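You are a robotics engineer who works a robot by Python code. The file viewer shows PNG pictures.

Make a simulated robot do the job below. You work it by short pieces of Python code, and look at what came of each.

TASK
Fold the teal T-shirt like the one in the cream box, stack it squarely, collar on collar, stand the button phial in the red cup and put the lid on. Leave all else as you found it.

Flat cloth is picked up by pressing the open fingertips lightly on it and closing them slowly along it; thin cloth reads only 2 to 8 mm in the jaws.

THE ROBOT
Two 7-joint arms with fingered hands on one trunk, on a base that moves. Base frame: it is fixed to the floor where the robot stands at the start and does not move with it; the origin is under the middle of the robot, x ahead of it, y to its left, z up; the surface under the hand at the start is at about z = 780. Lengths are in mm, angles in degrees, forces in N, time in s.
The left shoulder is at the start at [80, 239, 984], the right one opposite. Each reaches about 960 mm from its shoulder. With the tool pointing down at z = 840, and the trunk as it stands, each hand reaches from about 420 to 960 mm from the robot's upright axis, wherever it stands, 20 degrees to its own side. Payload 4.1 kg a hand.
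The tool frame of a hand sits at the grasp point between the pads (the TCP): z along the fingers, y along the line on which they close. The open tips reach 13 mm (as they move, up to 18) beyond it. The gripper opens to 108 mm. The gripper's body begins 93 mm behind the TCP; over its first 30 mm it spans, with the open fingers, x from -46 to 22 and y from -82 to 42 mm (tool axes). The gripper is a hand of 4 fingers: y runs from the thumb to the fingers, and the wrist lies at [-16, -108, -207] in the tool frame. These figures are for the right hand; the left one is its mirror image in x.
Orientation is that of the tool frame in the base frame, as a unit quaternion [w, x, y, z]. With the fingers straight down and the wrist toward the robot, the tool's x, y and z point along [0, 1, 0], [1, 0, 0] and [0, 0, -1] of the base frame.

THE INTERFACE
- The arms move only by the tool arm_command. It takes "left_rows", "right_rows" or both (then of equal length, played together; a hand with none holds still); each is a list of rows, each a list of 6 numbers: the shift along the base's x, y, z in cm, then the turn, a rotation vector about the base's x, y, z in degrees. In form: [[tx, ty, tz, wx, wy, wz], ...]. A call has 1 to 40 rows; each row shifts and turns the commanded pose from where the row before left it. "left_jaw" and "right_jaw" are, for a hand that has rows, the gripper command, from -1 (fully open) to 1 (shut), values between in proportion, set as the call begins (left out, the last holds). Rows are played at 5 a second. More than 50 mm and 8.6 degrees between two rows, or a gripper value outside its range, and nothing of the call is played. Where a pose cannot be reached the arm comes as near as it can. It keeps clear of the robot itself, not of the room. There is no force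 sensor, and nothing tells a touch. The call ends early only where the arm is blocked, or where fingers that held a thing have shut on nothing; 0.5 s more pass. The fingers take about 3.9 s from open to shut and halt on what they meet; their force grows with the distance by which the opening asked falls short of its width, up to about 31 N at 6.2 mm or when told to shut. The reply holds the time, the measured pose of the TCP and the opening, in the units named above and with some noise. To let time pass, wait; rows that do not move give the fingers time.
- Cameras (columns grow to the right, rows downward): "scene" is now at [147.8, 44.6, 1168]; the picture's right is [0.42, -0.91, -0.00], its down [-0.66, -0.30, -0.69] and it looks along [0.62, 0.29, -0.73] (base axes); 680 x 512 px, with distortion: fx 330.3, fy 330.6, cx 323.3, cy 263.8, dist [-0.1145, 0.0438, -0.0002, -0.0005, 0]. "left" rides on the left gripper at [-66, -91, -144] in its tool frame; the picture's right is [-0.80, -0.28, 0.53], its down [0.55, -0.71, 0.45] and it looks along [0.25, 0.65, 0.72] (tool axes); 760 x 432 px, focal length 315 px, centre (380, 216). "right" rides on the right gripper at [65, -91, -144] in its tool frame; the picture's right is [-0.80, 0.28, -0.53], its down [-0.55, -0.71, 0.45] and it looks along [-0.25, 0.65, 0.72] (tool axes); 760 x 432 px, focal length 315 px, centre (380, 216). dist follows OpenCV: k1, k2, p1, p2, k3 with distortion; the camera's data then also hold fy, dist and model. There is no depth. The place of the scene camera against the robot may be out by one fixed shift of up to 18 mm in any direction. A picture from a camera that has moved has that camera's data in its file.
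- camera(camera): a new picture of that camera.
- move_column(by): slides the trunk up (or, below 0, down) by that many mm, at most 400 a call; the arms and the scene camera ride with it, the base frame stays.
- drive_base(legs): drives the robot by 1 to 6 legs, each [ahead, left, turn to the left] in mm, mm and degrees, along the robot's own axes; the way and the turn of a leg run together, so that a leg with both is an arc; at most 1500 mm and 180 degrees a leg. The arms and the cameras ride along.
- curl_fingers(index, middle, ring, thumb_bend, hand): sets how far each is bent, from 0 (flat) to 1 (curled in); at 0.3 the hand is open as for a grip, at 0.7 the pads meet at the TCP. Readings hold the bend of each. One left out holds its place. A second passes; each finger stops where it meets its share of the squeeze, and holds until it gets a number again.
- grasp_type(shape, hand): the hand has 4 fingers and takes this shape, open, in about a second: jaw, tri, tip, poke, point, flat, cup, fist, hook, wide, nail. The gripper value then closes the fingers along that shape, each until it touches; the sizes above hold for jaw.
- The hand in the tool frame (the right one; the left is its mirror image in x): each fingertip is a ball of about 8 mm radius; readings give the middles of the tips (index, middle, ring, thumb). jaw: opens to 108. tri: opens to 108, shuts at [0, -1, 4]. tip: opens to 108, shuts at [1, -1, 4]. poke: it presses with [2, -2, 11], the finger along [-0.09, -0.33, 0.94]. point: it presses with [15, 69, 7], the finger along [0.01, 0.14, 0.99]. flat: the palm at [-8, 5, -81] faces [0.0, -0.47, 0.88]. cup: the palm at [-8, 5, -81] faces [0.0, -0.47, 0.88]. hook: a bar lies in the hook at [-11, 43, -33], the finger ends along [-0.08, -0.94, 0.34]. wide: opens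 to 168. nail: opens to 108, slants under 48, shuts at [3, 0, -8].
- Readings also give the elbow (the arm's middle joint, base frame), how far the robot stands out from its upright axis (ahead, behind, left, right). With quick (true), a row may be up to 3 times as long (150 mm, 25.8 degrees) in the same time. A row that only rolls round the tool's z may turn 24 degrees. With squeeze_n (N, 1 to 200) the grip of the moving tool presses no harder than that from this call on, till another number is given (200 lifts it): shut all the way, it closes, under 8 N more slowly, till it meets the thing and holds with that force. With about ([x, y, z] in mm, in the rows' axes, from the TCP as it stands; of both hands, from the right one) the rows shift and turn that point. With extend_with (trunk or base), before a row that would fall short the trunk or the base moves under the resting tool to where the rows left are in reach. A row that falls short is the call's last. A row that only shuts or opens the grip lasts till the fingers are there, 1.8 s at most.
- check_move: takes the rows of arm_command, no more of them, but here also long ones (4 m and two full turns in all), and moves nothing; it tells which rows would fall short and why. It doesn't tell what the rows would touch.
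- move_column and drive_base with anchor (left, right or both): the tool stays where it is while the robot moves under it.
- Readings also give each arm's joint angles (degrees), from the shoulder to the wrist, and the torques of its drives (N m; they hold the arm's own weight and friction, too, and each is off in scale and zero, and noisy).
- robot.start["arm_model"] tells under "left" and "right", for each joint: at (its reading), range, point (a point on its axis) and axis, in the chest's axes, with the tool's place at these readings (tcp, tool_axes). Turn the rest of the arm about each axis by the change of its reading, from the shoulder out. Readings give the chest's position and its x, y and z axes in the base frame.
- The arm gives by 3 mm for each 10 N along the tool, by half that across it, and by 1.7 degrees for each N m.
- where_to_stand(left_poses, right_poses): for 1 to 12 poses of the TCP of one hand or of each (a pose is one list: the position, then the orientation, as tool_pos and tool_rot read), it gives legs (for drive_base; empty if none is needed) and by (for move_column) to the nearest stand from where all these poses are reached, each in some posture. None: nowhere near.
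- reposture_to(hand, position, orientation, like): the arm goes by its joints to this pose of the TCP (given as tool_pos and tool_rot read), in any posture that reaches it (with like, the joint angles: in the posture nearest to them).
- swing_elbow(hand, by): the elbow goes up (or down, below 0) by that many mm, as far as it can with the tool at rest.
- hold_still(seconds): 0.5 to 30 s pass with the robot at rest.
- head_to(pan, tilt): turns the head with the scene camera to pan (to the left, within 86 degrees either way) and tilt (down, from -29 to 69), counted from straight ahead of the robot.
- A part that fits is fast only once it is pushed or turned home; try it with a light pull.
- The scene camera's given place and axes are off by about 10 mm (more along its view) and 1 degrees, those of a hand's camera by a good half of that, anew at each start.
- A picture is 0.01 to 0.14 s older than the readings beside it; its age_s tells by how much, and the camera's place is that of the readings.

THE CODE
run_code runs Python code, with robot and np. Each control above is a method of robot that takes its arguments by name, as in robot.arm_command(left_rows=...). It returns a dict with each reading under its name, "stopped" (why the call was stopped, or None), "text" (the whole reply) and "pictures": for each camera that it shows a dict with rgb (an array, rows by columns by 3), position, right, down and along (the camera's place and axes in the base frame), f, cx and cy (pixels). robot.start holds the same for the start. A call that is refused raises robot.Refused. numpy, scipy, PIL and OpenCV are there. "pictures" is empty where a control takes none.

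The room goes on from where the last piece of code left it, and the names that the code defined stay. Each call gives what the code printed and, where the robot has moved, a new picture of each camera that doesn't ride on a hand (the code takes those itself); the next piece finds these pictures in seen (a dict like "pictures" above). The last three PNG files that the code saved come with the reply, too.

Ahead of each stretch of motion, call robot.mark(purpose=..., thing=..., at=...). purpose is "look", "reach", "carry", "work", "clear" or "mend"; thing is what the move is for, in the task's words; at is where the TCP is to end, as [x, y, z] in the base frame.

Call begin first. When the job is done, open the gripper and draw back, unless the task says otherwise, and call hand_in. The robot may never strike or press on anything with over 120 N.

Request:
begin()

```text
The code runs in /workdir/runs/start0.
time_s: 0.0
left_tool_pos: [527.4, 406.5, 916.0]
left_tool_rot: [0.0, 0.707, 0.707, -0.001]
left_opening: 107.6
left_shape: jaw
left_bend: [0.3, 0.3, 0.3, 0.3]
left_fingertips: [[-8.4, 61.1, 4.0], [9.7, 61.9, 4.8], [27.2, 62.3, 0.1], [7.5, -61.3, 1.4]]
left_joint angles: [27.5, 74.8, 4.5, 132.7, 72.1, -97.6, 47.1]
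left_joint torques: [12.86, 14.01, 8.05, -1.24, -1.21, 0.71, 0.03]
left_elbow: [202.0, 598.0, 921.0]
right_tool_pos: [555.4, -84.0, 919.2]
right_tool_rot: [0.0, 0.707, 0.707, -0.001]
right_opening: 108.0
right_shape: jaw
right_bend: [0.3, 0.3, 0.3, 0.3]
right_fingertips: [[9.1, 61.3, 3.7], [-10.2, 61.4, 4.0], [-27.9, 61.2, 0.2], [-6.9, -60.9, 1.3]]
right_joint angles: [88.9, 53.8, -55.3, 112.9, -110.0, 96.3, -105.8]
right_joint torques: [24.55, 8.38, 9.14, -3.47, 0.16, -0.61, 0.03]
right_elbow: [415.0, -428.0, 1074.0]
trunk travel left (down, up): [-488.0, 452.0]
robot x, y, heading: [2.1, 0.0, 0.2]
stands out: [640.0, 290.0, 680.0, 500.0]
chest position: [3.6, 1.1, 981.0]
chest axes: [[1.0, 0.0, -0.0036], [0.0, 1.0, -0.0011], [0.0036, 0.0011, 1.0]]
head pan, tilt: [24.8, 46.4]
at 0 s; pictures: scene
```

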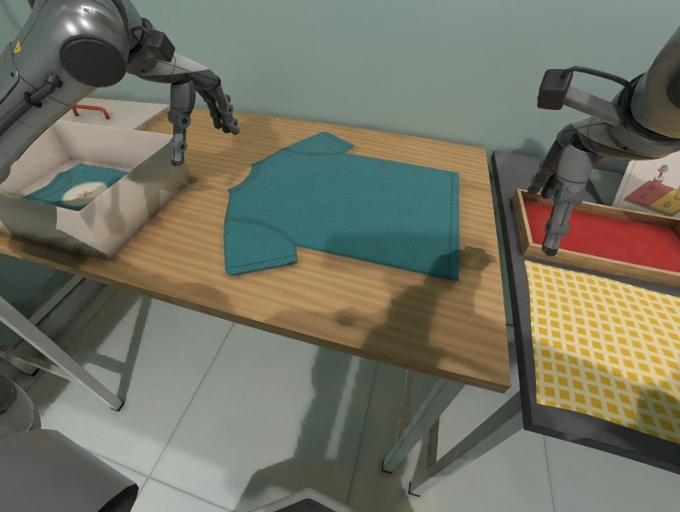

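```python
from PIL import Image
import cv2, json
print(robot.start.keys())
def save(pic,name,scale=1):
    im=Image.fromarray(np.asarray(pic['rgb']).astype(np.uint8))
    if scale!=1: im=im.resize((int(im.width*scale),int(im.height*scale)),Image.LANCZOS)
    im.save(name)
P={}
for c in ['scene','left','right']:
    r=robot.camera(camera=c)
    p=r['pictures'][c]
    P[c]=p
    print(c,{k:v for k,v in p.items() if k!='rgb'})
    save(p,f'{c}0.png',2)
print(r['text'])
print(robot.start['arm_model'])
```

```text
dict_keys(['stopped', 'text', 'time_s', 'left_tool_pos', 'left_tool_rot', 'left_opening', 'left_shape', 'left_bend', 'left_fingertips', 'left_joint angles', 'left_joint torques', 'left_elbow', 'right_tool_pos', 'right_tool_rot', 'right_opening', 'right_shape', 'right_bend', 'right_fingertips', 'right_joint angles', 'right_joint torques', 'right_elbow', 'trunk travel left (down, up)', 'robot x, y, heading', 'stands out', 'chest position', 'chest axes', 'head pan, tilt', 'pictures', 'arm_model'])
scene {'position': array([ 147.8,   44.6, 1168. ]), 'right': array([ 4.195e-01, -9.078e-01, -5.000e-04]), 'down': array([-0.6594, -0.3043, -0.6875]), 'along': array([ 0.6239,  0.2887, -0.7262]), 'f': 330.3, 'cx': 323.3, 'cy': 263.8, 'fy': 330.6, 'dist': array([-0.1145,  0.0438, -0.0002, -0.0005,  0.    ]), 'model': 'radial', 'age_s': 0.016}
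left {'position': array([ 435.7,  342. , 1060.1]), 'right': array([-0.2838, -0.7982, -0.5313]), 'down': array([-0.7058,  0.5489, -0.4479]), 'along': array([ 0.6491,  0.2478, -0.7191]), 'f': 315.3, 'cx': 380.0, 'cy': 216.0, 'age_s': 0.014}
right {'position': array([ 463.9,  -17.9, 1063.1]), 'right': array([ 0.2834, -0.797 ,  0.5334]), 'down': array([-0.7057, -0.5499, -0.4467]), 'along': array([ 0.6493, -0.2498, -0.7183]), 'f': 315.3, 'cx': 380.0, 'cy': 216.0, 'age_s': 0.03}
taken
{'left': {'at': [27.52, 74.77, 4.47, 132.74, 72.12, -97.55, 47.08], 'range': [[-66.0, 170.0], [-23.0, 147.0], [-147.0, 147.0], [2.0, 144.0], [-164.0, 164.0], [-115.0, 115.0], [-172.0, 172.0]], 'point': [[66.4, 164.6, 0.7], [76.5, 237.4, 3.2], [105.0, 346.2, -20.1], [198.5, 596.5, -58.3], [270.7, 539.2, 2.1], [411.3, 420.5, 146.3], [444.6, 420.5, 102.6]], 'axis': [[0.0011, -0.955, -0.2966], [0.8852, -0.1371, 0.4445], [-0.2485, -0.9472, 0.2028], [0.4611, -0.2998, -0.8352], [-0.4569, 0.7266, -0.5131], [-0.5823, -0.6804, -0.445], [-0.6065, -0.0009, 0.7951]], 'slides': [False, False, False, False, False, False, False], 'tcp': [520.7, 404.5, -60.0], 'tool_axes': [[0.0001, 1.0, 0.0012], [1.0, -0.0001, 0.0059], [0.0059, 0.0012, -1.0]]}, 'right': {'at': [88.93, 53.83, -55.28, 112.93, -109.97, 96.29, -105.8], 'range': [[-66.0, 170.0], [-23.0, 147.0], [-147.0, 147.0], [2.0, 144.0], [-164.0, 164.0], [-115.0, 115.0], [-172.0, 172.0]], 'point': [[66.4, -166.8, 0.4], [88.1, -234.1, 20.7], [180.2, -300.1, 39.6], [410.8, -429.1, 94.5], [455.9, -335.0, 130.1], [439.2, -102.5, 148.6], [472.6, -102.5, 104.9]], 'axis': [[-0.0011, -0.9557, 0.2944], [-0.0153, -0.2944, -0.9556], [0.8016, -0.5748, 0.1643], [-0.3279, -0.193, 0.9248], [0.1481, 0.9563, 0.252], [-0.765, 0.2723, -0.5836], [0.6068, 0.001, -0.7949]], 'slides':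 [False, False, False, False, False, False, False], 'tcp': [548.7, -86.1, -57.7], 'tool_axes': [[-0.0006, 1.0, 0.0008], [1.0, 0.0006, 0.0062], [0.0062, 0.0008, -1.0]]}}
at 0 s; pictures: scene0.png, left0.png, right0.png
```

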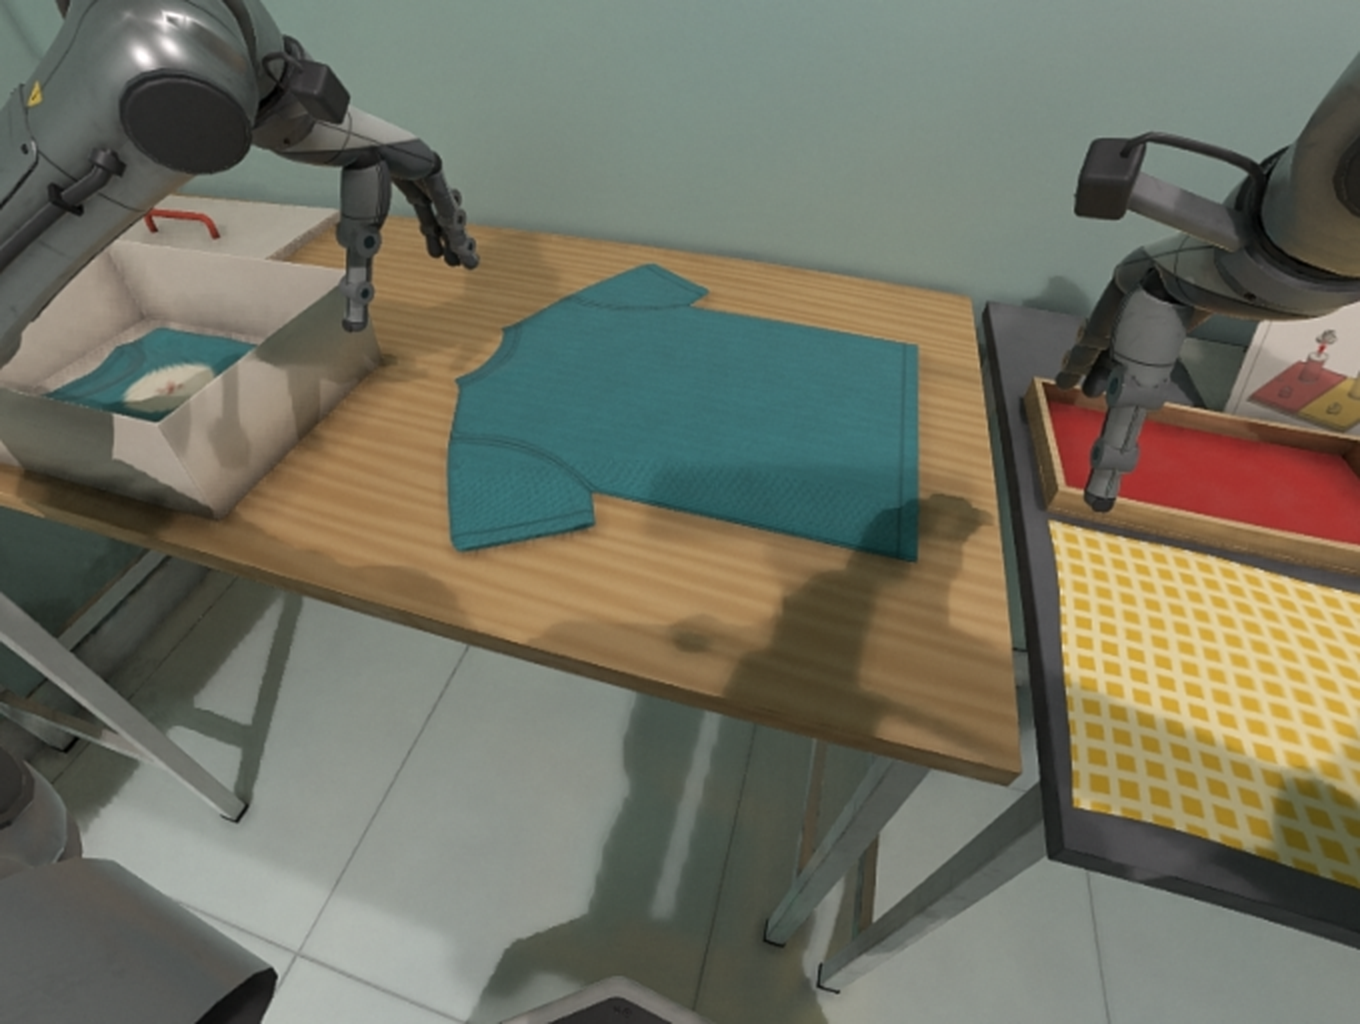

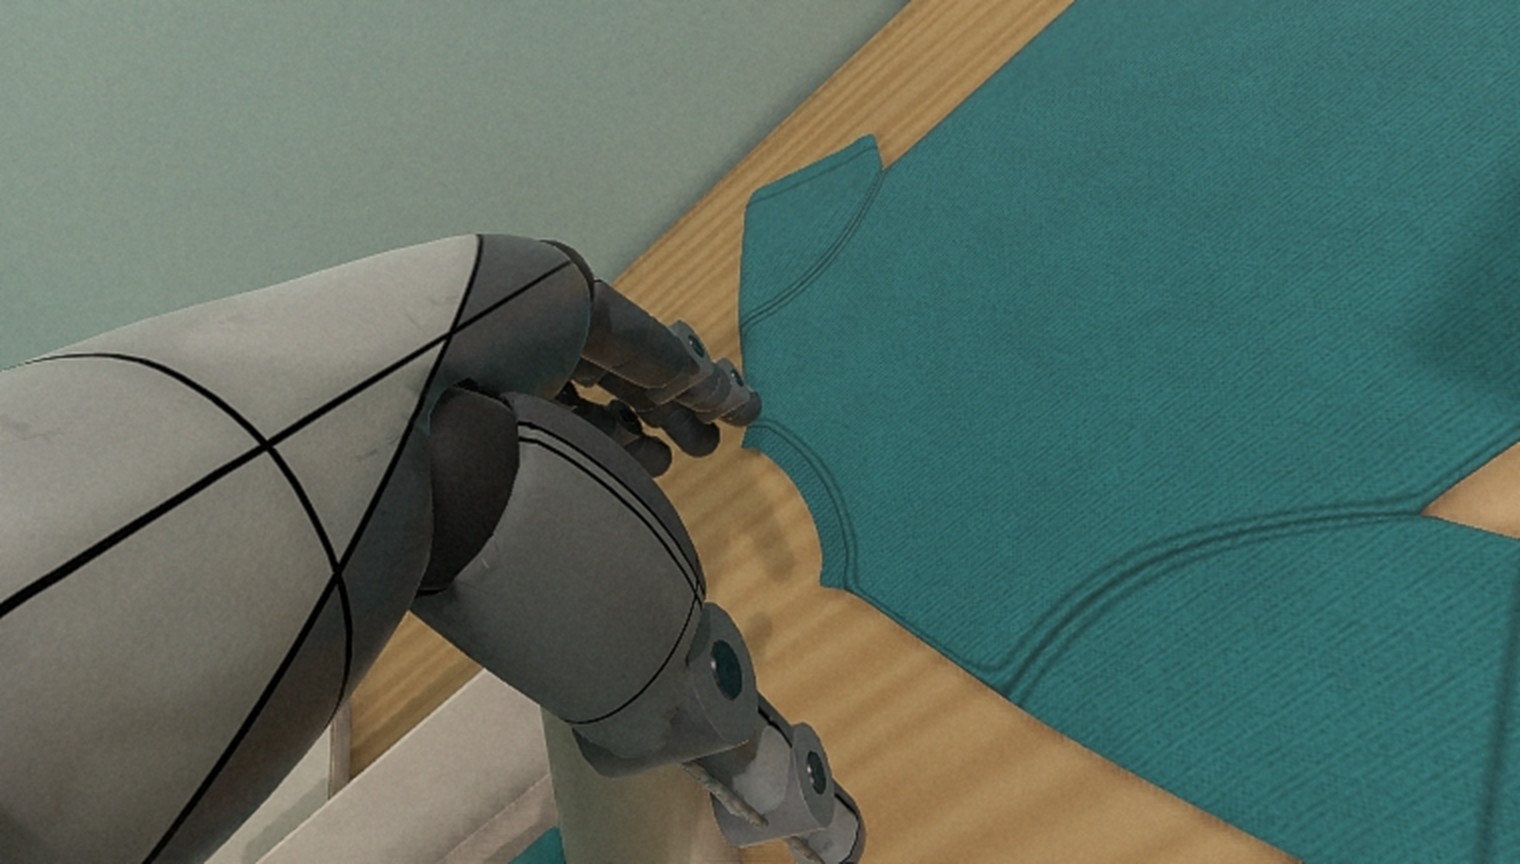

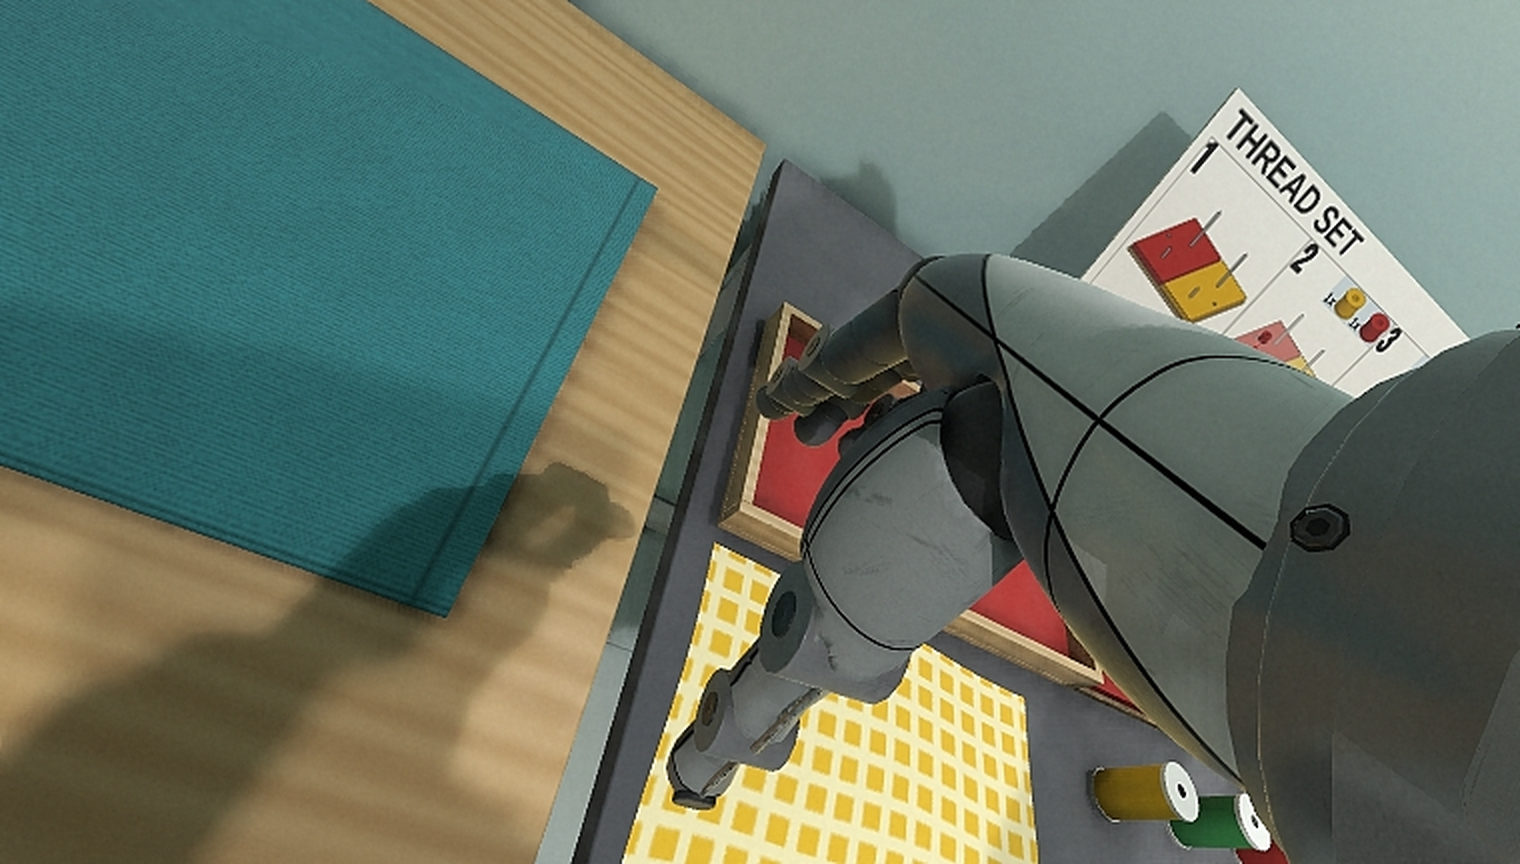

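```python
robot.mark(purpose="look",thing="cream box",at=[527,406,916])
r=robot.head_to(pan=62,tilt=35)
print(r['text'])
P['sceneL']=robot.camera(camera='scene')['pictures']['scene']
save(P['sceneL'],'sL.png',2)
```

```text
time_s: 1.4
left_tool_pos: [527.6, 407.0, 915.7]
left_tool_rot: [0.0, 0.707, 0.707, -0.001]
left_opening: 107.6
left_shape: jaw
left_bend: [0.3, 0.3, 0.3, 0.3]
left_fingertips: [[-8.4, 61.1, 4.0], [9.7, 61.9, 4.8], [27.2, 62.3, 0.1], [7.5, -61.3, 1.4]]
left_joint angles: [27.5, 74.8, 4.5, 132.6, 72.2, -97.5, 47.0]
left_joint torques: [13.03, 14.27, 8.05, -1.41, -1.2, 0.71, 0.04]
left_elbow: [202.0, 598.0, 921.0]
right_tool_pos: [555.6, -83.6, 919.4]
right_tool_rot: [0.0, 0.707, 0.707, -0.001]
right_opening: 108.0
right_shape: jaw
right_bend: [0.3, 0.3, 0.3, 0.3]
right_fingertips: [[9.1, 61.3, 3.7], [-10.2, 61.4, 4.0], [-27.9, 61.2, 0.2], [-6.9, -60.9, 1.3]]
right_joint angles: [89.0, 53.7, -55.3, 112.8, -109.9, 96.4, -105.8]
right_joint torques: [24.17, 7.55, 9.35, -2.68, 0.12, -0.53, -0.1]
right_elbow: [415.0, -427.0, 1075.0]
trunk travel left (down, up): [-488.0, 452.0]
robot x, y, heading: [2.1, 0.0, 0.2]
stands out: [640.0, 290.0, 680.0, 500.0]
chest position: [3.5, 1.1, 981.0]
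chest axes: [[1.0, 0.0, -0.0036], [0.0, 1.0, -0.0012], [0.0036, 0.0012, 1.0]]
head pan, tilt: [62.0, 34.9]
at 1 s; pictures: scene, sL.png
```

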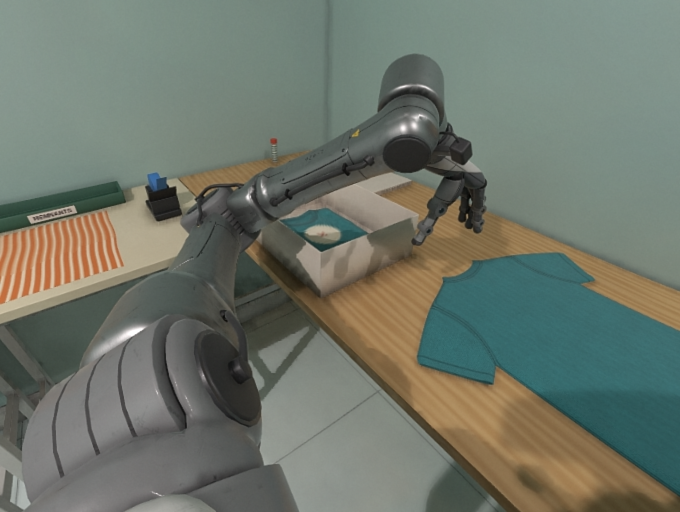

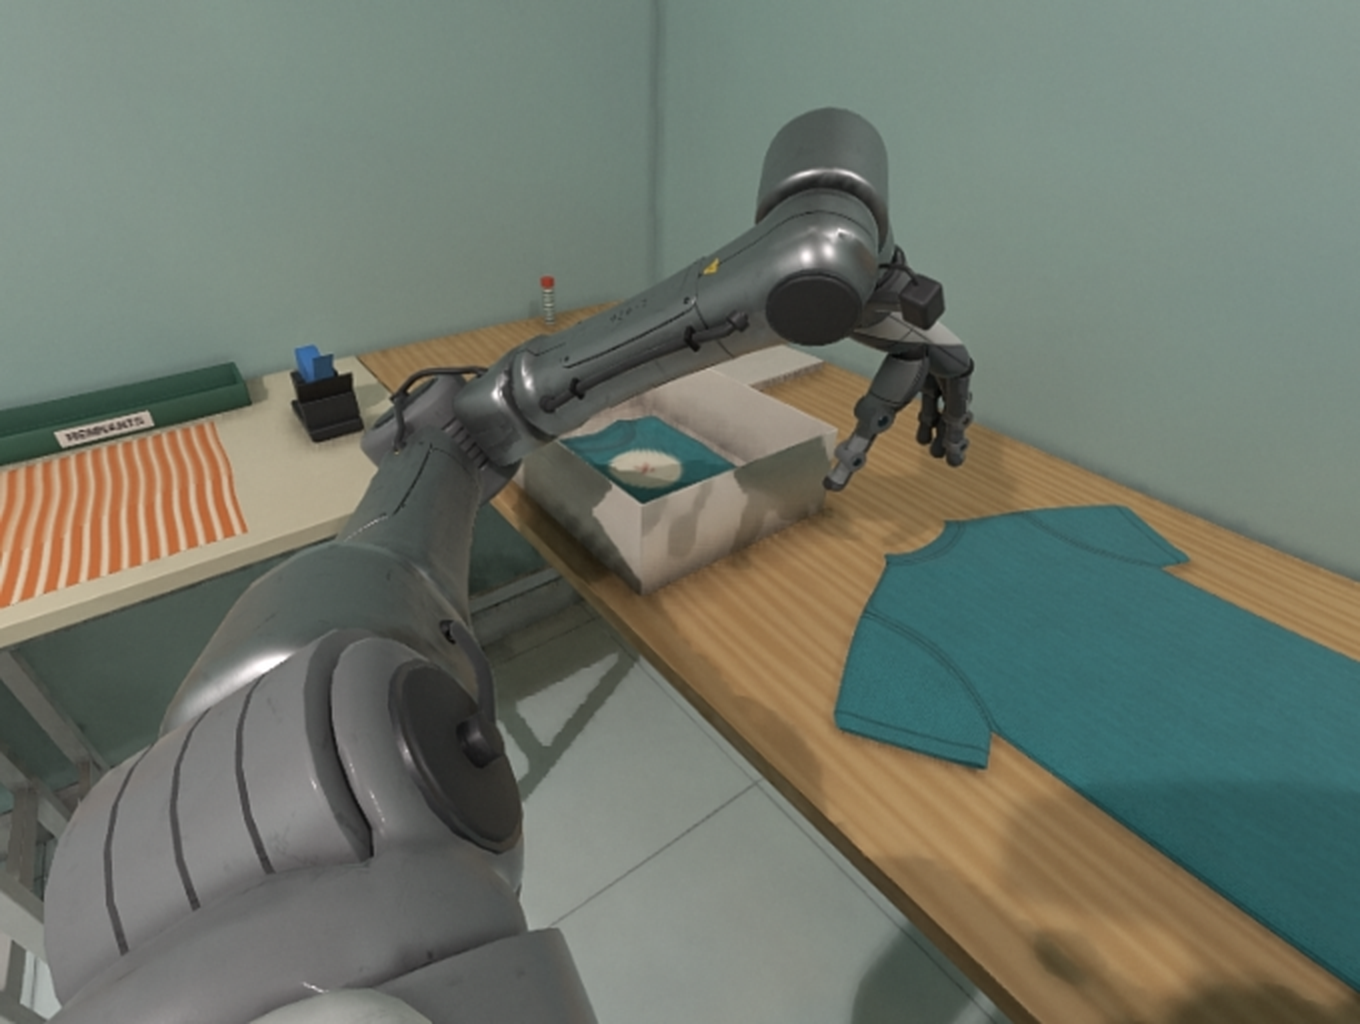

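```python
from scipy.spatial.transform import Rotation as Rot
def K_of(p): return np.array([[p['f'],0,p['cx']],[0,p.get('fy',p['f']),p['cy']],[0,0,1.]])
def R_of(p): return np.array([p['right'],p['down'],p['along']],float)
def ray(p,u,v):
    d=p.get('dist',None)
    if d is not None:
        xy=cv2.undistortPointsIter(np.array([[[u,v]]],float),K_of(p),np.array(d,float),None,None,(3,50,1e-9))[0,0]
    else: xy=np.array([(u-p['cx'])/p['f'],(v-p['cy'])/p['f']])
    w=R_of(p).T@np.array([xy[0],xy[1],1.])
    return np.array(p['position'],float),w/np.linalg.norm(w)
def onz(p,u,v,z):
    o,w=ray(p,u,v); return o+w*(z-o[2])/w[2]
def proj(p,X):
    X=np.atleast_2d(np.array(X,float))
    c=(X-np.array(p['position']))@R_of(p).T
    x=c[:,0]/c[:,2]; y=c[:,1]/c[:,2]
    d=p.get('dist',None)
    if d is not None:
        r2=x*x+y*y; k=1+d[0]*r2+d[1]*r2*r2+d[4]*r2**3
        x,y=x*k+2*d[2]*x*y+d[3]*(r2+2*x*x), y*k+d[2]*(r2+2*y*y)+2*d[3]*x*y
    uv=np.stack([p['f']*x+p['cx'],p.get('fy',p['f'])*y+p['cy']],1)
    uv[c[:,2]<=1]=-1e4
    return uv
def tri(obs):
    A=np.zeros((3,3));b=np.zeros(3)
    for p,u,v in obs:
        o,w=ray(p,u,v); M=np.eye(3)-np.outer(w,w); A+=M; b+=M@o
    X=np.linalg.solve(A,b)
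    res=[np.linalg.norm(np.cross(X-ray(p,u,v)[0],ray(p,u,v)[1])) for p,u,v in obs]
    return X,np.round(res,1)
def topview(p,z,xr,yr,s=1.0,grid=50,name=None):
    # image up = +x, left = +y
    H=int((xr[1]-xr[0])*s);W=int((yr[1]-yr[0])*s)
    xs=xr[1]-(np.arange(H)+.5)/s; ys=yr[1]-(np.arange(W)+.5)/s
    XX,YY=np.meshgrid(xs,ys,indexing='ij')
    uv=proj(p,np.stack([XX.ravel(),YY.ravel(),np.full(XX.size,z)],1)).astype(np.float32)
    im=cv2.remap(np.asarray(p['rgb']).astype(np.uint8),uv[:,0].reshape(H,W),uv[:,1].reshape(H,W),cv2.INTER_CUBIC)
    if grid:
        ov=im.copy()
        for x in range(int(np.ceil(xr[0]/grid)*grid),int(xr[1])+1,grid):
            r_=int((xr[1]-x)*s); cv2.line(ov,(0,r_),(W,r_),(255,255,255),1)
        for y in range(int(np.ceil(yr[0]/grid)*grid),int(yr[1])+1,grid):
            c_=int((yr[1]-y)*s); cv2.line(ov,(c_,0),(c_,H),(255,255,255),1)
        im=cv2.addWeighted(im,.75,ov,.25,0)
        for x in range(int(np.ceil(xr[0]/grid)*grid),int(xr[1])+1,grid):
            cv2.putText(im,str(x),(2,int((xr[1]-x)*s)-2),cv2.FONT_HERSHEY_SIMPLEX,.4,(255,255,0),1,cv2.LINE_AA)
        for y in range(int(np.ceil(yr[0]/grid)*grid),int(yr[1])+1,grid):
            cv2.putText(im,str(y),(int((yr[1]-y)*s)+2,12),cv2.FONT_HERSHEY_SIMPLEX,.4,(255,255,0),1,cv2.LINE_AA)
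    if name: Image.fromarray(im).save(name)
    return im
def crop(p,u0,v0,u1,v1,s,name):
    im=Image.fromarray(np.asarray(p['rgb']).astype(np.uint8)).crop((u0,v0,u1,v1))
    im=im.resize((int(im.width*s),int(im.height*s)),Image.BICUBIC); im.save(name)
np.set_printoptions(precision=1,suppress=True)
topview(P['scene'],780,(200,1000),(-300,1000),1.1,name='t0.png')
topview(P['sceneL'],780,(100,1000),(0,1600),0.9,name='t1.png')
# triangulate
S=P['scene'];L=P['left'];Rr=P['right'];SL=P['sceneL']
print('collar near',tri([(S,456/2,380/2),(L,820/2,585/2)]))
print('collar far',tri([(S,503/2,329/2),(L,744/2,445/2)]))
print('far sleeve',tri([(S,709/2,290/2),(L,873/2,134/2)]))
print('near pit',tri([(S,593/2,490/2),(L,1422/2,513/2)]))
print('hem near',tri([(S,917/2,561/2),(Rr,447/2,617/2)]))
print('hem far',tri([(S,918/2,345/2),(Rr,657/2,187/2)]))
print('table corner',tri([(S,972/2,297/2),(Rr,765/2,147/2)]))
crop(SL,240,130,440,310,6,'c.png')
```

```text
collar near (array([558.6, 431.1, 812.2]), array([5.2, 5.2]))
collar far (array([647.6, 437.4, 819.3]), array([3.8, 3.8]))
far sleeve (array([821.3, 277.8, 812.5]), array([1.5, 1.5]))
near pit (array([483.2, 244.5, 804.3]), array([3., 3.]))
hem near (array([543.5, -16.2, 772.7]), array([5.9, 5.9]))
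hem far (array([877.1,  32.3, 770.9]), array([7.5, 7.5]))
table corner (array([1004. ,  -15.1,  783.7]), array([8.6, 8.6]))
at 1 s; pictures: t0.png, t1.png, c.png
```

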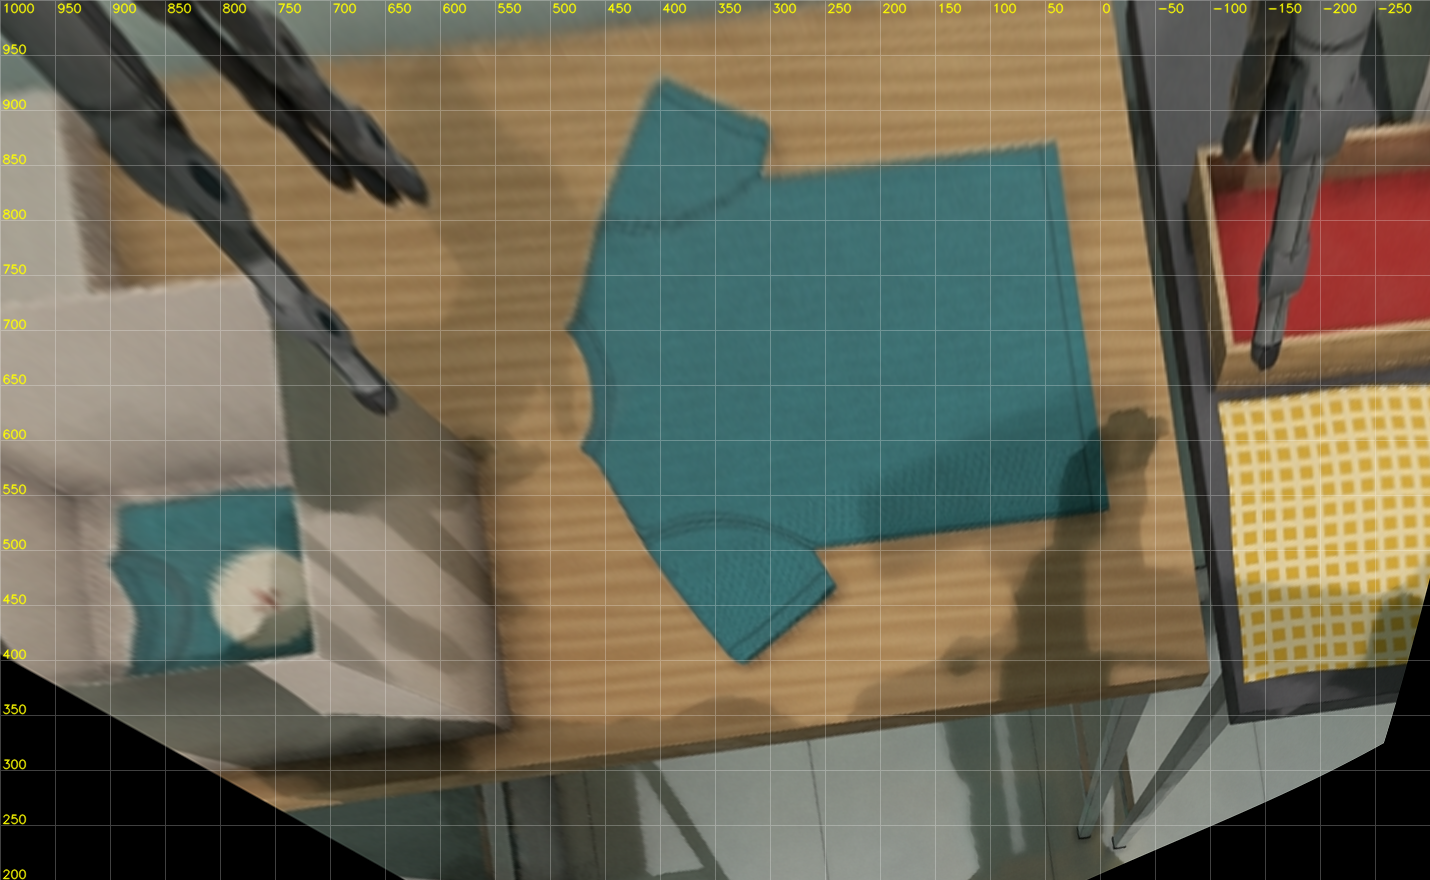

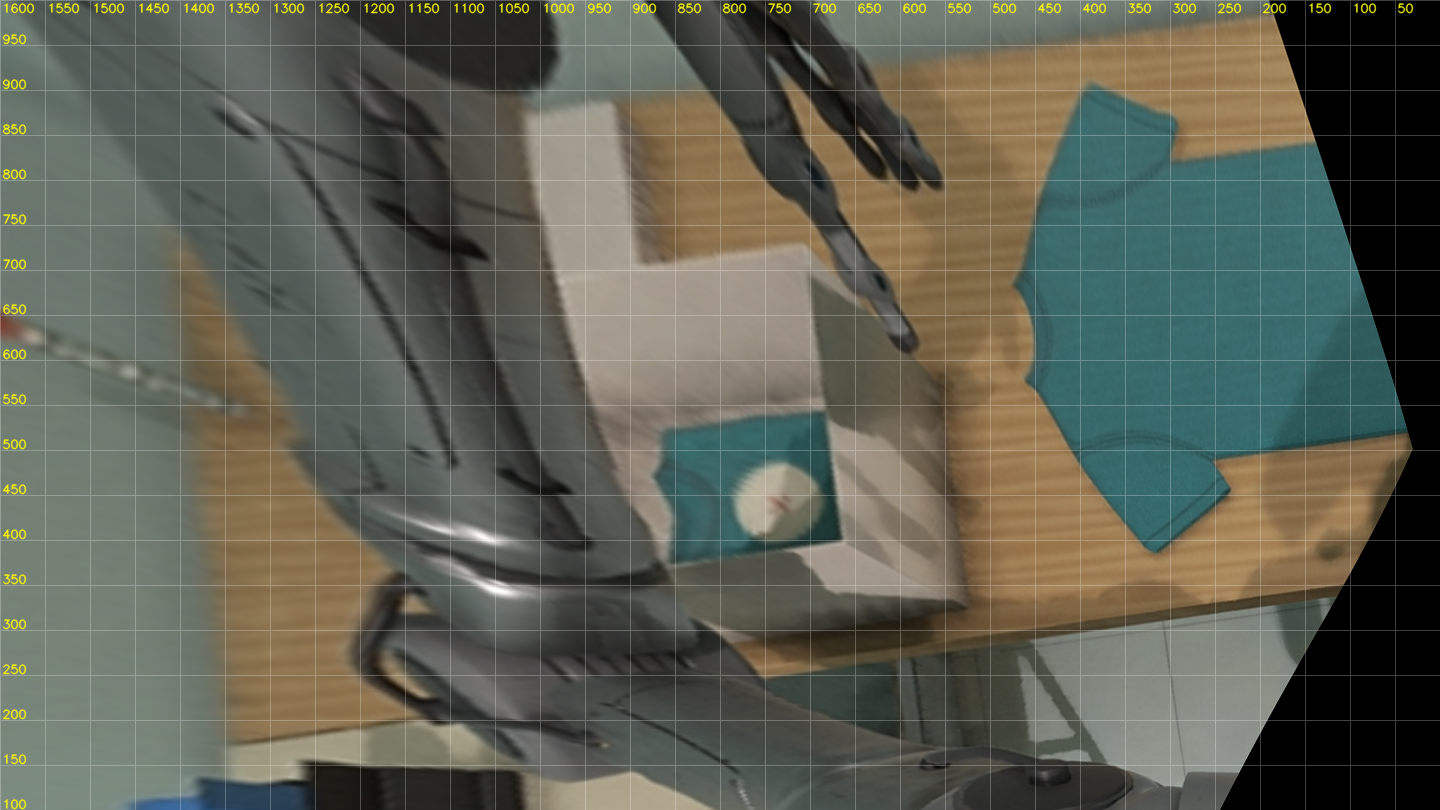

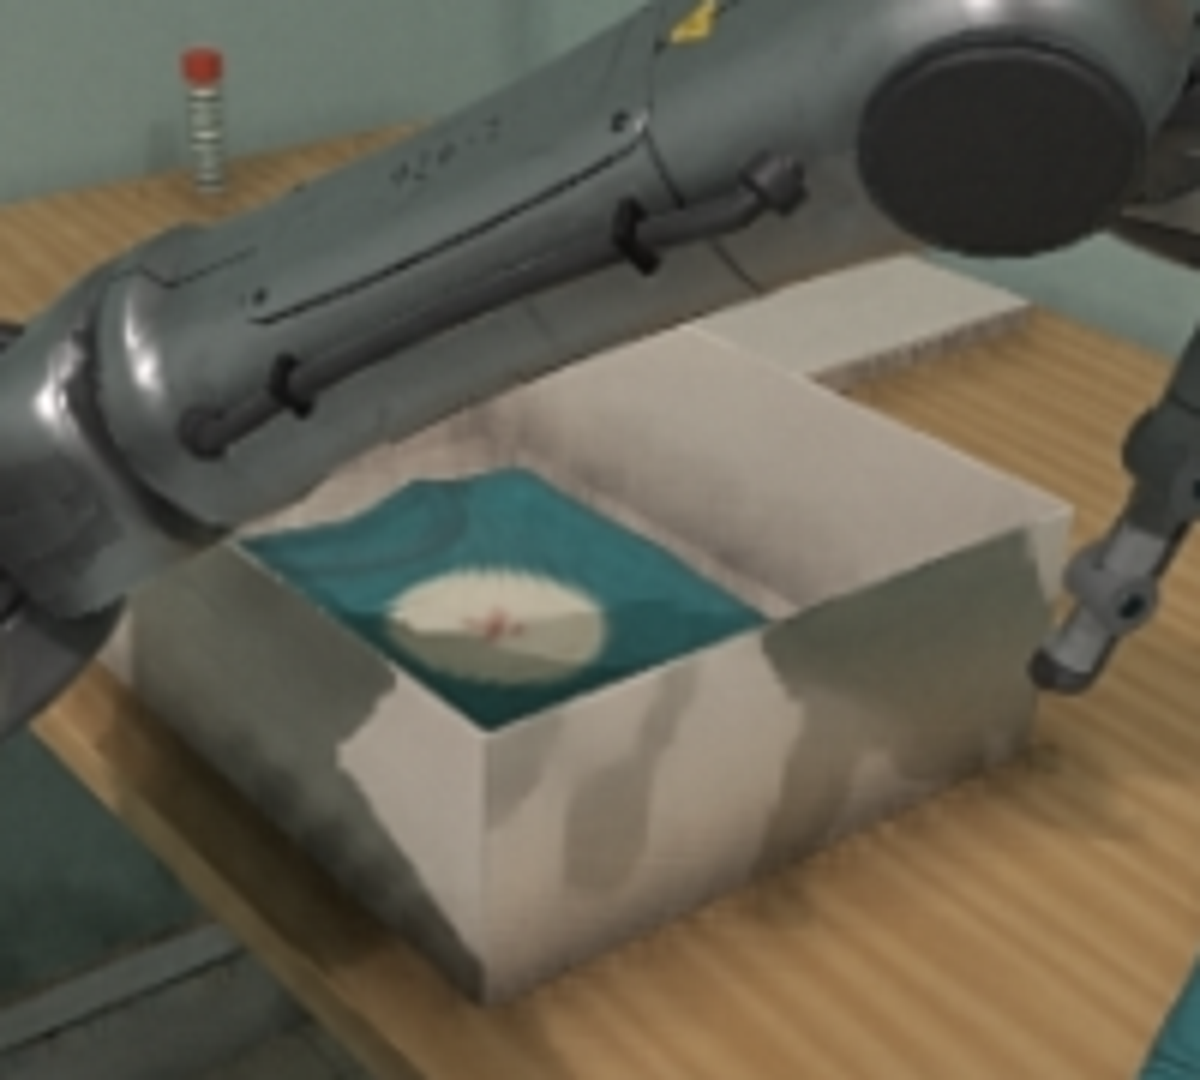

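```python
robot.mark(purpose="look",thing="folded T-shirt in the cream box",at=[527,406,1166])
r=robot.move_column(by=250)
def show(r):
    for k in ['stopped','time_s','left_tool_pos','left_tool_rot','left_opening','right_tool_pos','right_tool_rot','right_opening','robot x, y, heading','chest position','left_elbow','right_elbow']:
        print(k,r.get(k),end=' | ')
    print()
show(r)
def snap(tag,cams=('scene','left','right')):
    for c in cams:
        P[tag+'_'+c]=robot.camera(camera=c)['pictures'][c]
snap('a')
save(P['a_scene'],'a.png',2);save(P['a_left'],'b.png',2);save(P['a_right'],'c.png',2)
```

```text
stopped None | time_s 5.2 | left_tool_pos [527.8, 406.6, 1165.2] | left_tool_rot [-0.001, 0.707, 0.707, -0.002] | left_opening 107.6 | right_tool_pos [556.2, -84.2, 1168.3] | right_tool_rot [0.001, 0.707, 0.707, -0.002] | right_opening 108.0 | robot x, y, heading [2.1, 0.0, 0.2] | chest position [4.7, 1.4, 1231.4] | left_elbow [202.0, 597.0, 1170.0] | right_elbow [415.0, -428.0, 1324.0] |
at 5 s; pictures: scene, a.png, b.png, c.png
```

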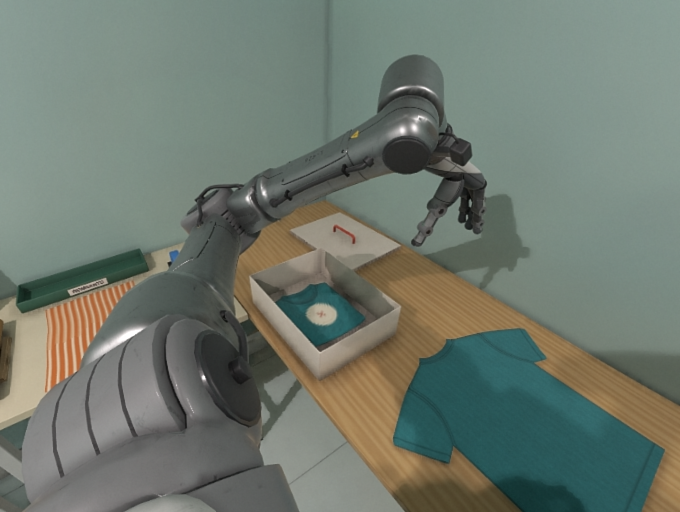

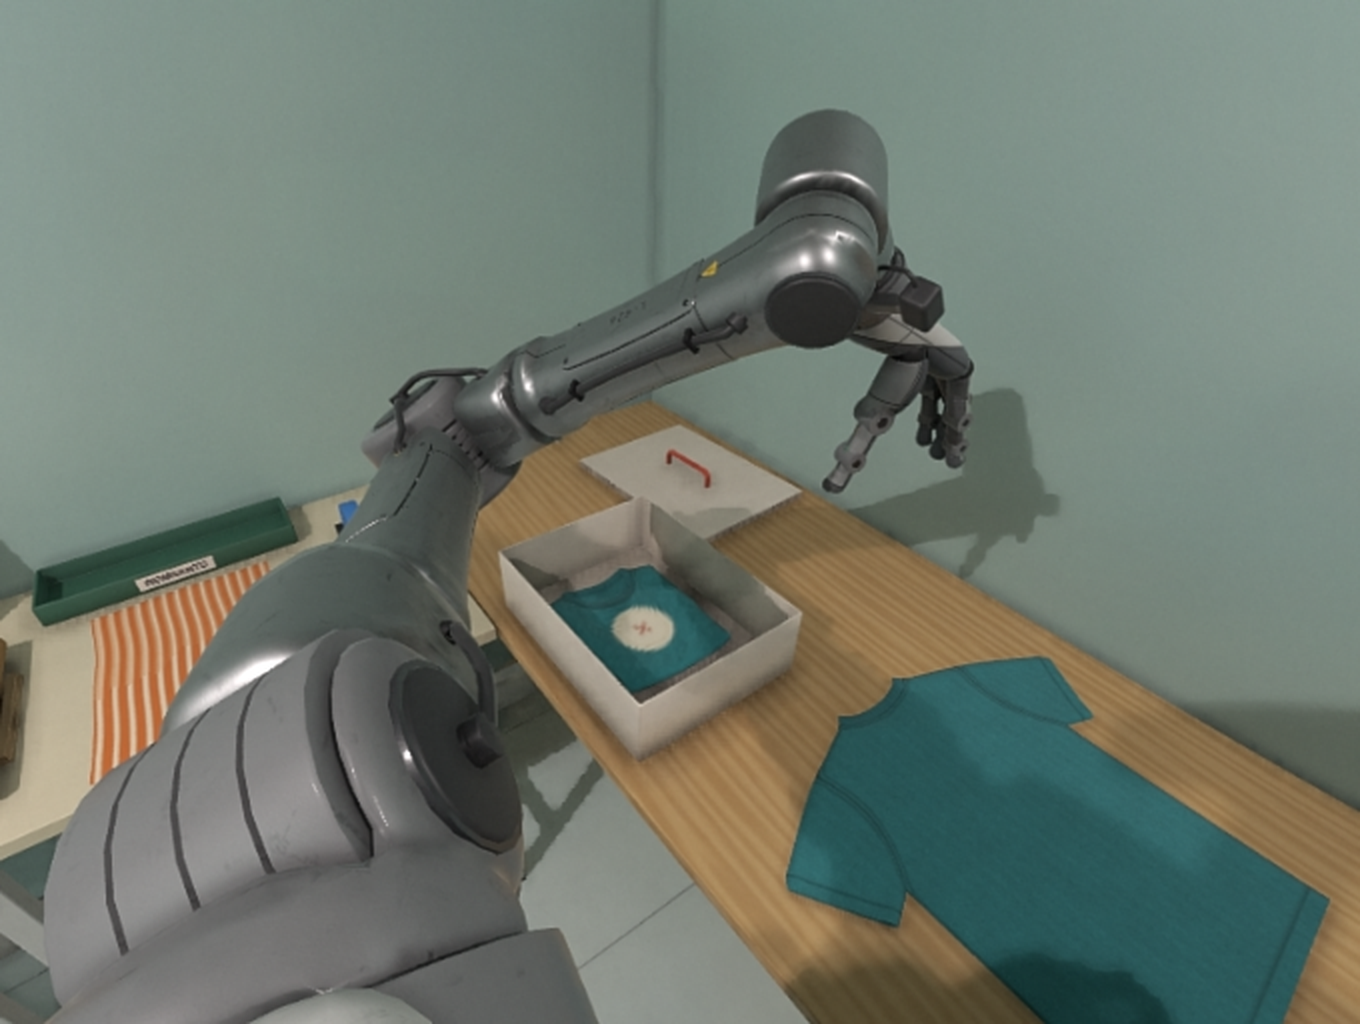

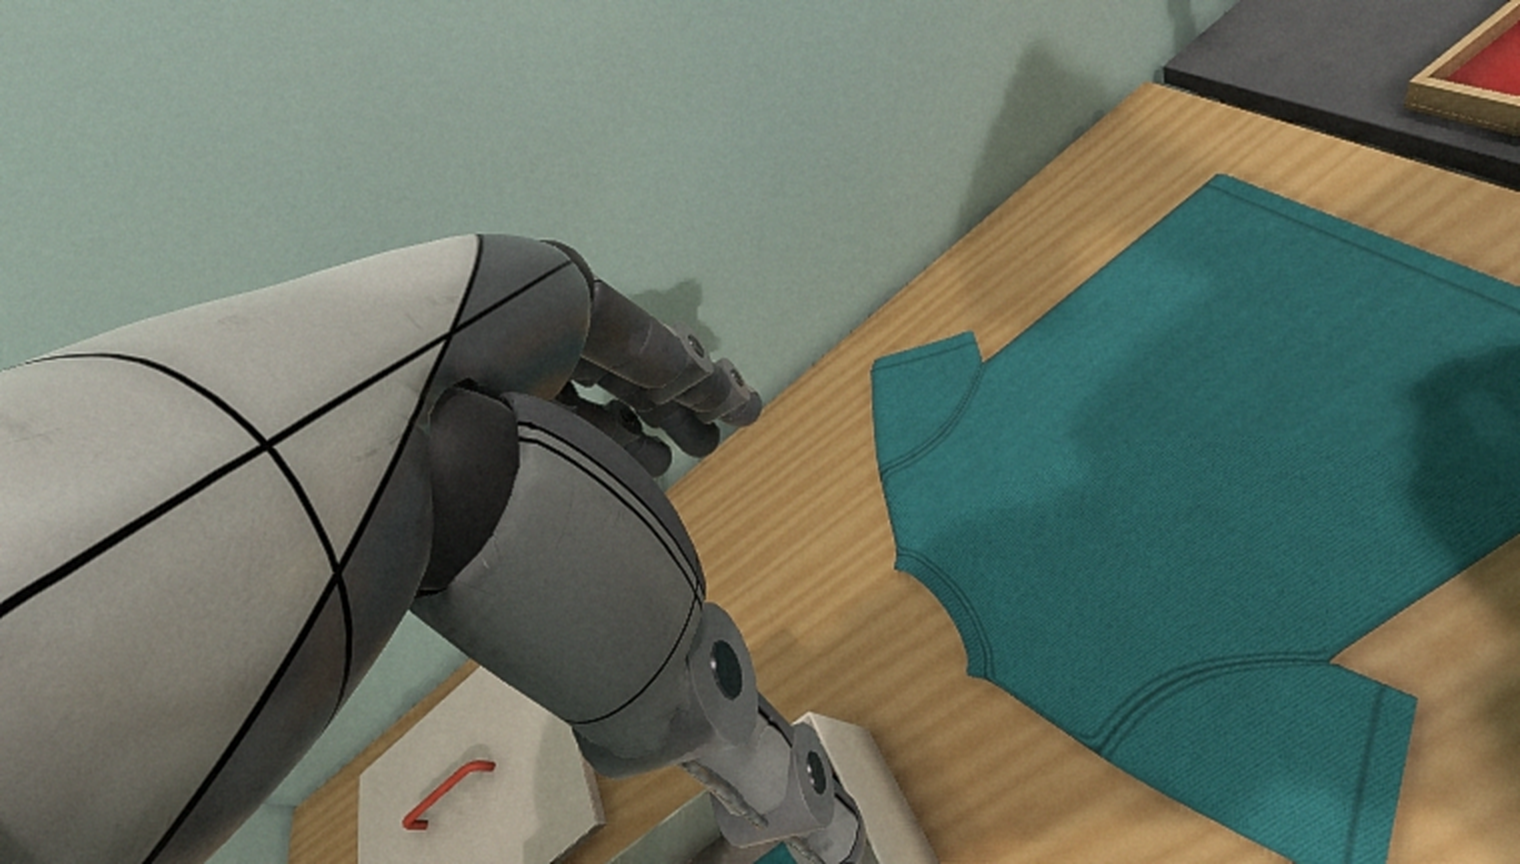

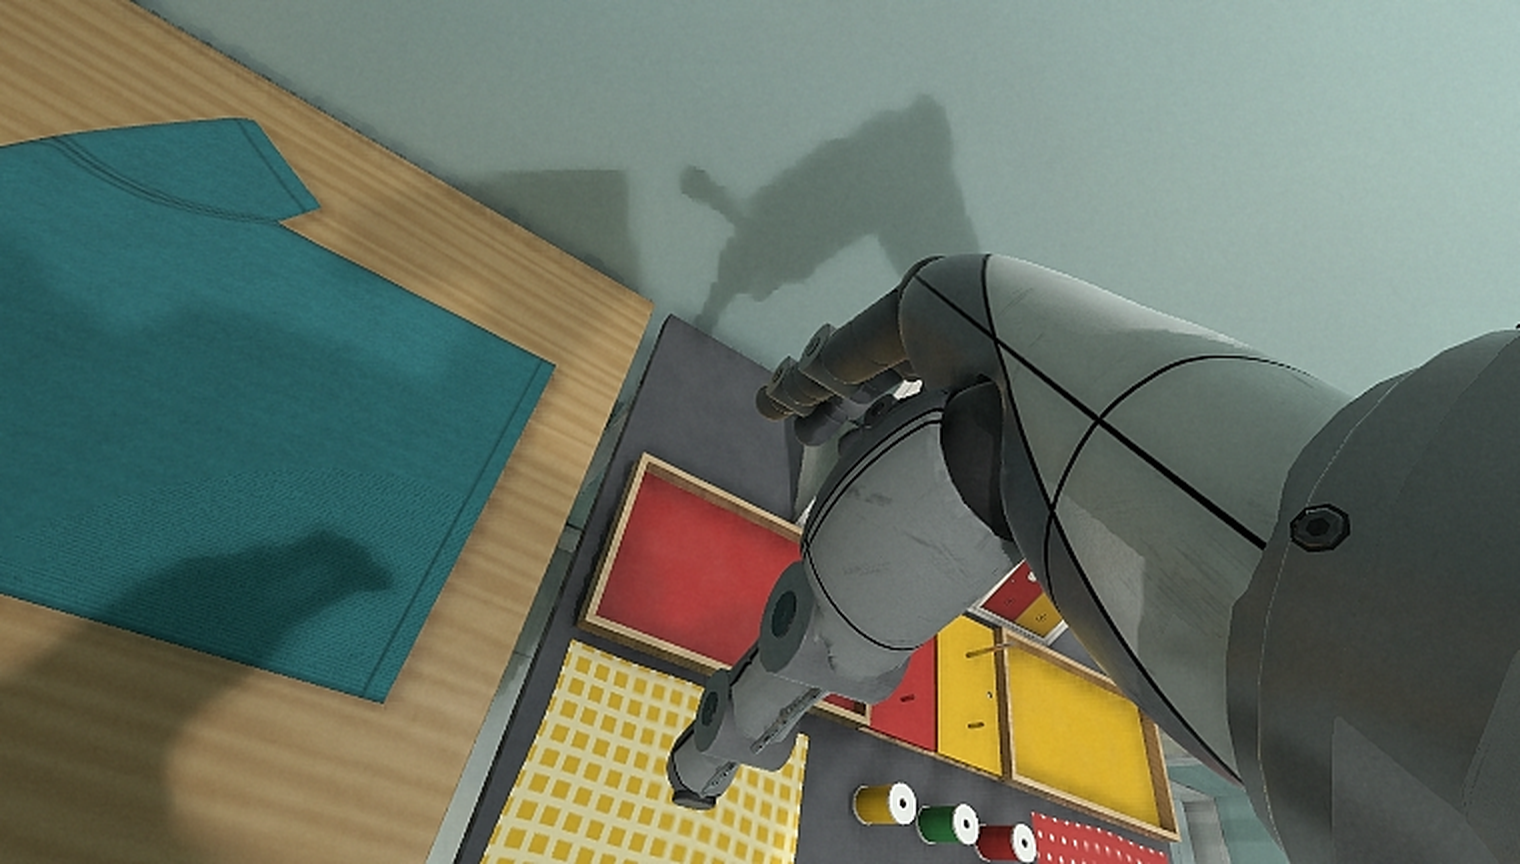

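```python
from scipy.spatial import cKDTree
from scipy.optimize import least_squares
def tealmask(p,up=4):
    im=np.asarray(p['rgb']).astype(np.float32)
    im=cv2.resize(im,None,fx=up,fy=up,interpolation=cv2.INTER_CUBIC)
    im=cv2.GaussianBlur(im,(0,0),up*0.5)
    t=((im[...,1]+im[...,2])/2-im[...,0])/(im.sum(2)/3+10)
    return t
def contour(p,seed,thr=0.1,up=4):
    t=tealmask(p,up)
    m=(t>thr).astype(np.uint8)
    m=cv2.morphologyEx(m,cv2.MORPH_OPEN,np.ones((5,5),np.uint8))
    n,lab=cv2.connectedComponents(m)
    m=(lab==lab[int(seed[1]*up),int(seed[0]*up)]).astype(np.uint8)
    c=max(cv2.findContours(m,cv2.RETR_EXTERNAL,cv2.CHAIN_APPROX_NONE)[0],key=len)[:,0,:].astype(float)
    c=(c+.5)/up-.5
    H,W=p['rgb'].shape[:2]
    ok=(c[:,0]>2)&(c[:,0]<W-3)&(c[:,1]>2)&(c[:,1]<H-3)
    return c[ok]
views={'scene':(P['scene'],(350,200)),'sceneL':(P['sceneL'],(560,330)),'a_scene':(P['a_scene'],(540,420)),'left':(P['left'],(550,150)),'a_left':(P['a_left'],(600,250)),'right':(P['right'],(100,150)),'a_right':(P['a_right'],(100,200))}
C={}
for k,(p,s) in views.items():
    t=tealmask(p); print(k,t[s[1]*4,s[0]*4])
    C[k]=contour(p,s,0.13)[::6]
def onz_many(p,uv,z):
    uv=np.asarray(uv,float)
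    d=p.get('dist',None)
    if d is not None: xy=cv2.undistortPointsIter(uv.reshape(-1,1,2),K_of(p),np.array(d,float),None,None,(3,50,1e-9))[:,0]
    else: xy=(uv-[p['cx'],p['cy']])/p['f']
    w=np.c_[xy,np.ones(len(xy))]@R_of(p); o=np.array(p['position'])
    return o+w*((z-o[2])/w[:,2])[:,None]
im=np.zeros((1400,1200,3),np.uint8)
cols=[(255,0,0),(255,128,0),(255,255,0),(0,255,0),(0,255,255),(100,100,255),(255,0,255)]
for (k,(p,s)),col in zip(views.items(),cols):
    X=onz_many(p,C[k],782)
    for x in X: cv2.circle(im,(int((550-x[1])*2),int((1020-x[0])*2)),1,col,-1)
Image.fromarray(im).save('a.png')
crop(P['a_scene'],240,200,420,390,6,'b.png')
```

```text
scene 0.47989875
sceneL 0.4870306
a_scene 0.55383575
left 0.5711671
a_left 0.5881783
right 0.6290681
a_right 0.63361967
at 5 s; pictures: a.png, b.png
```

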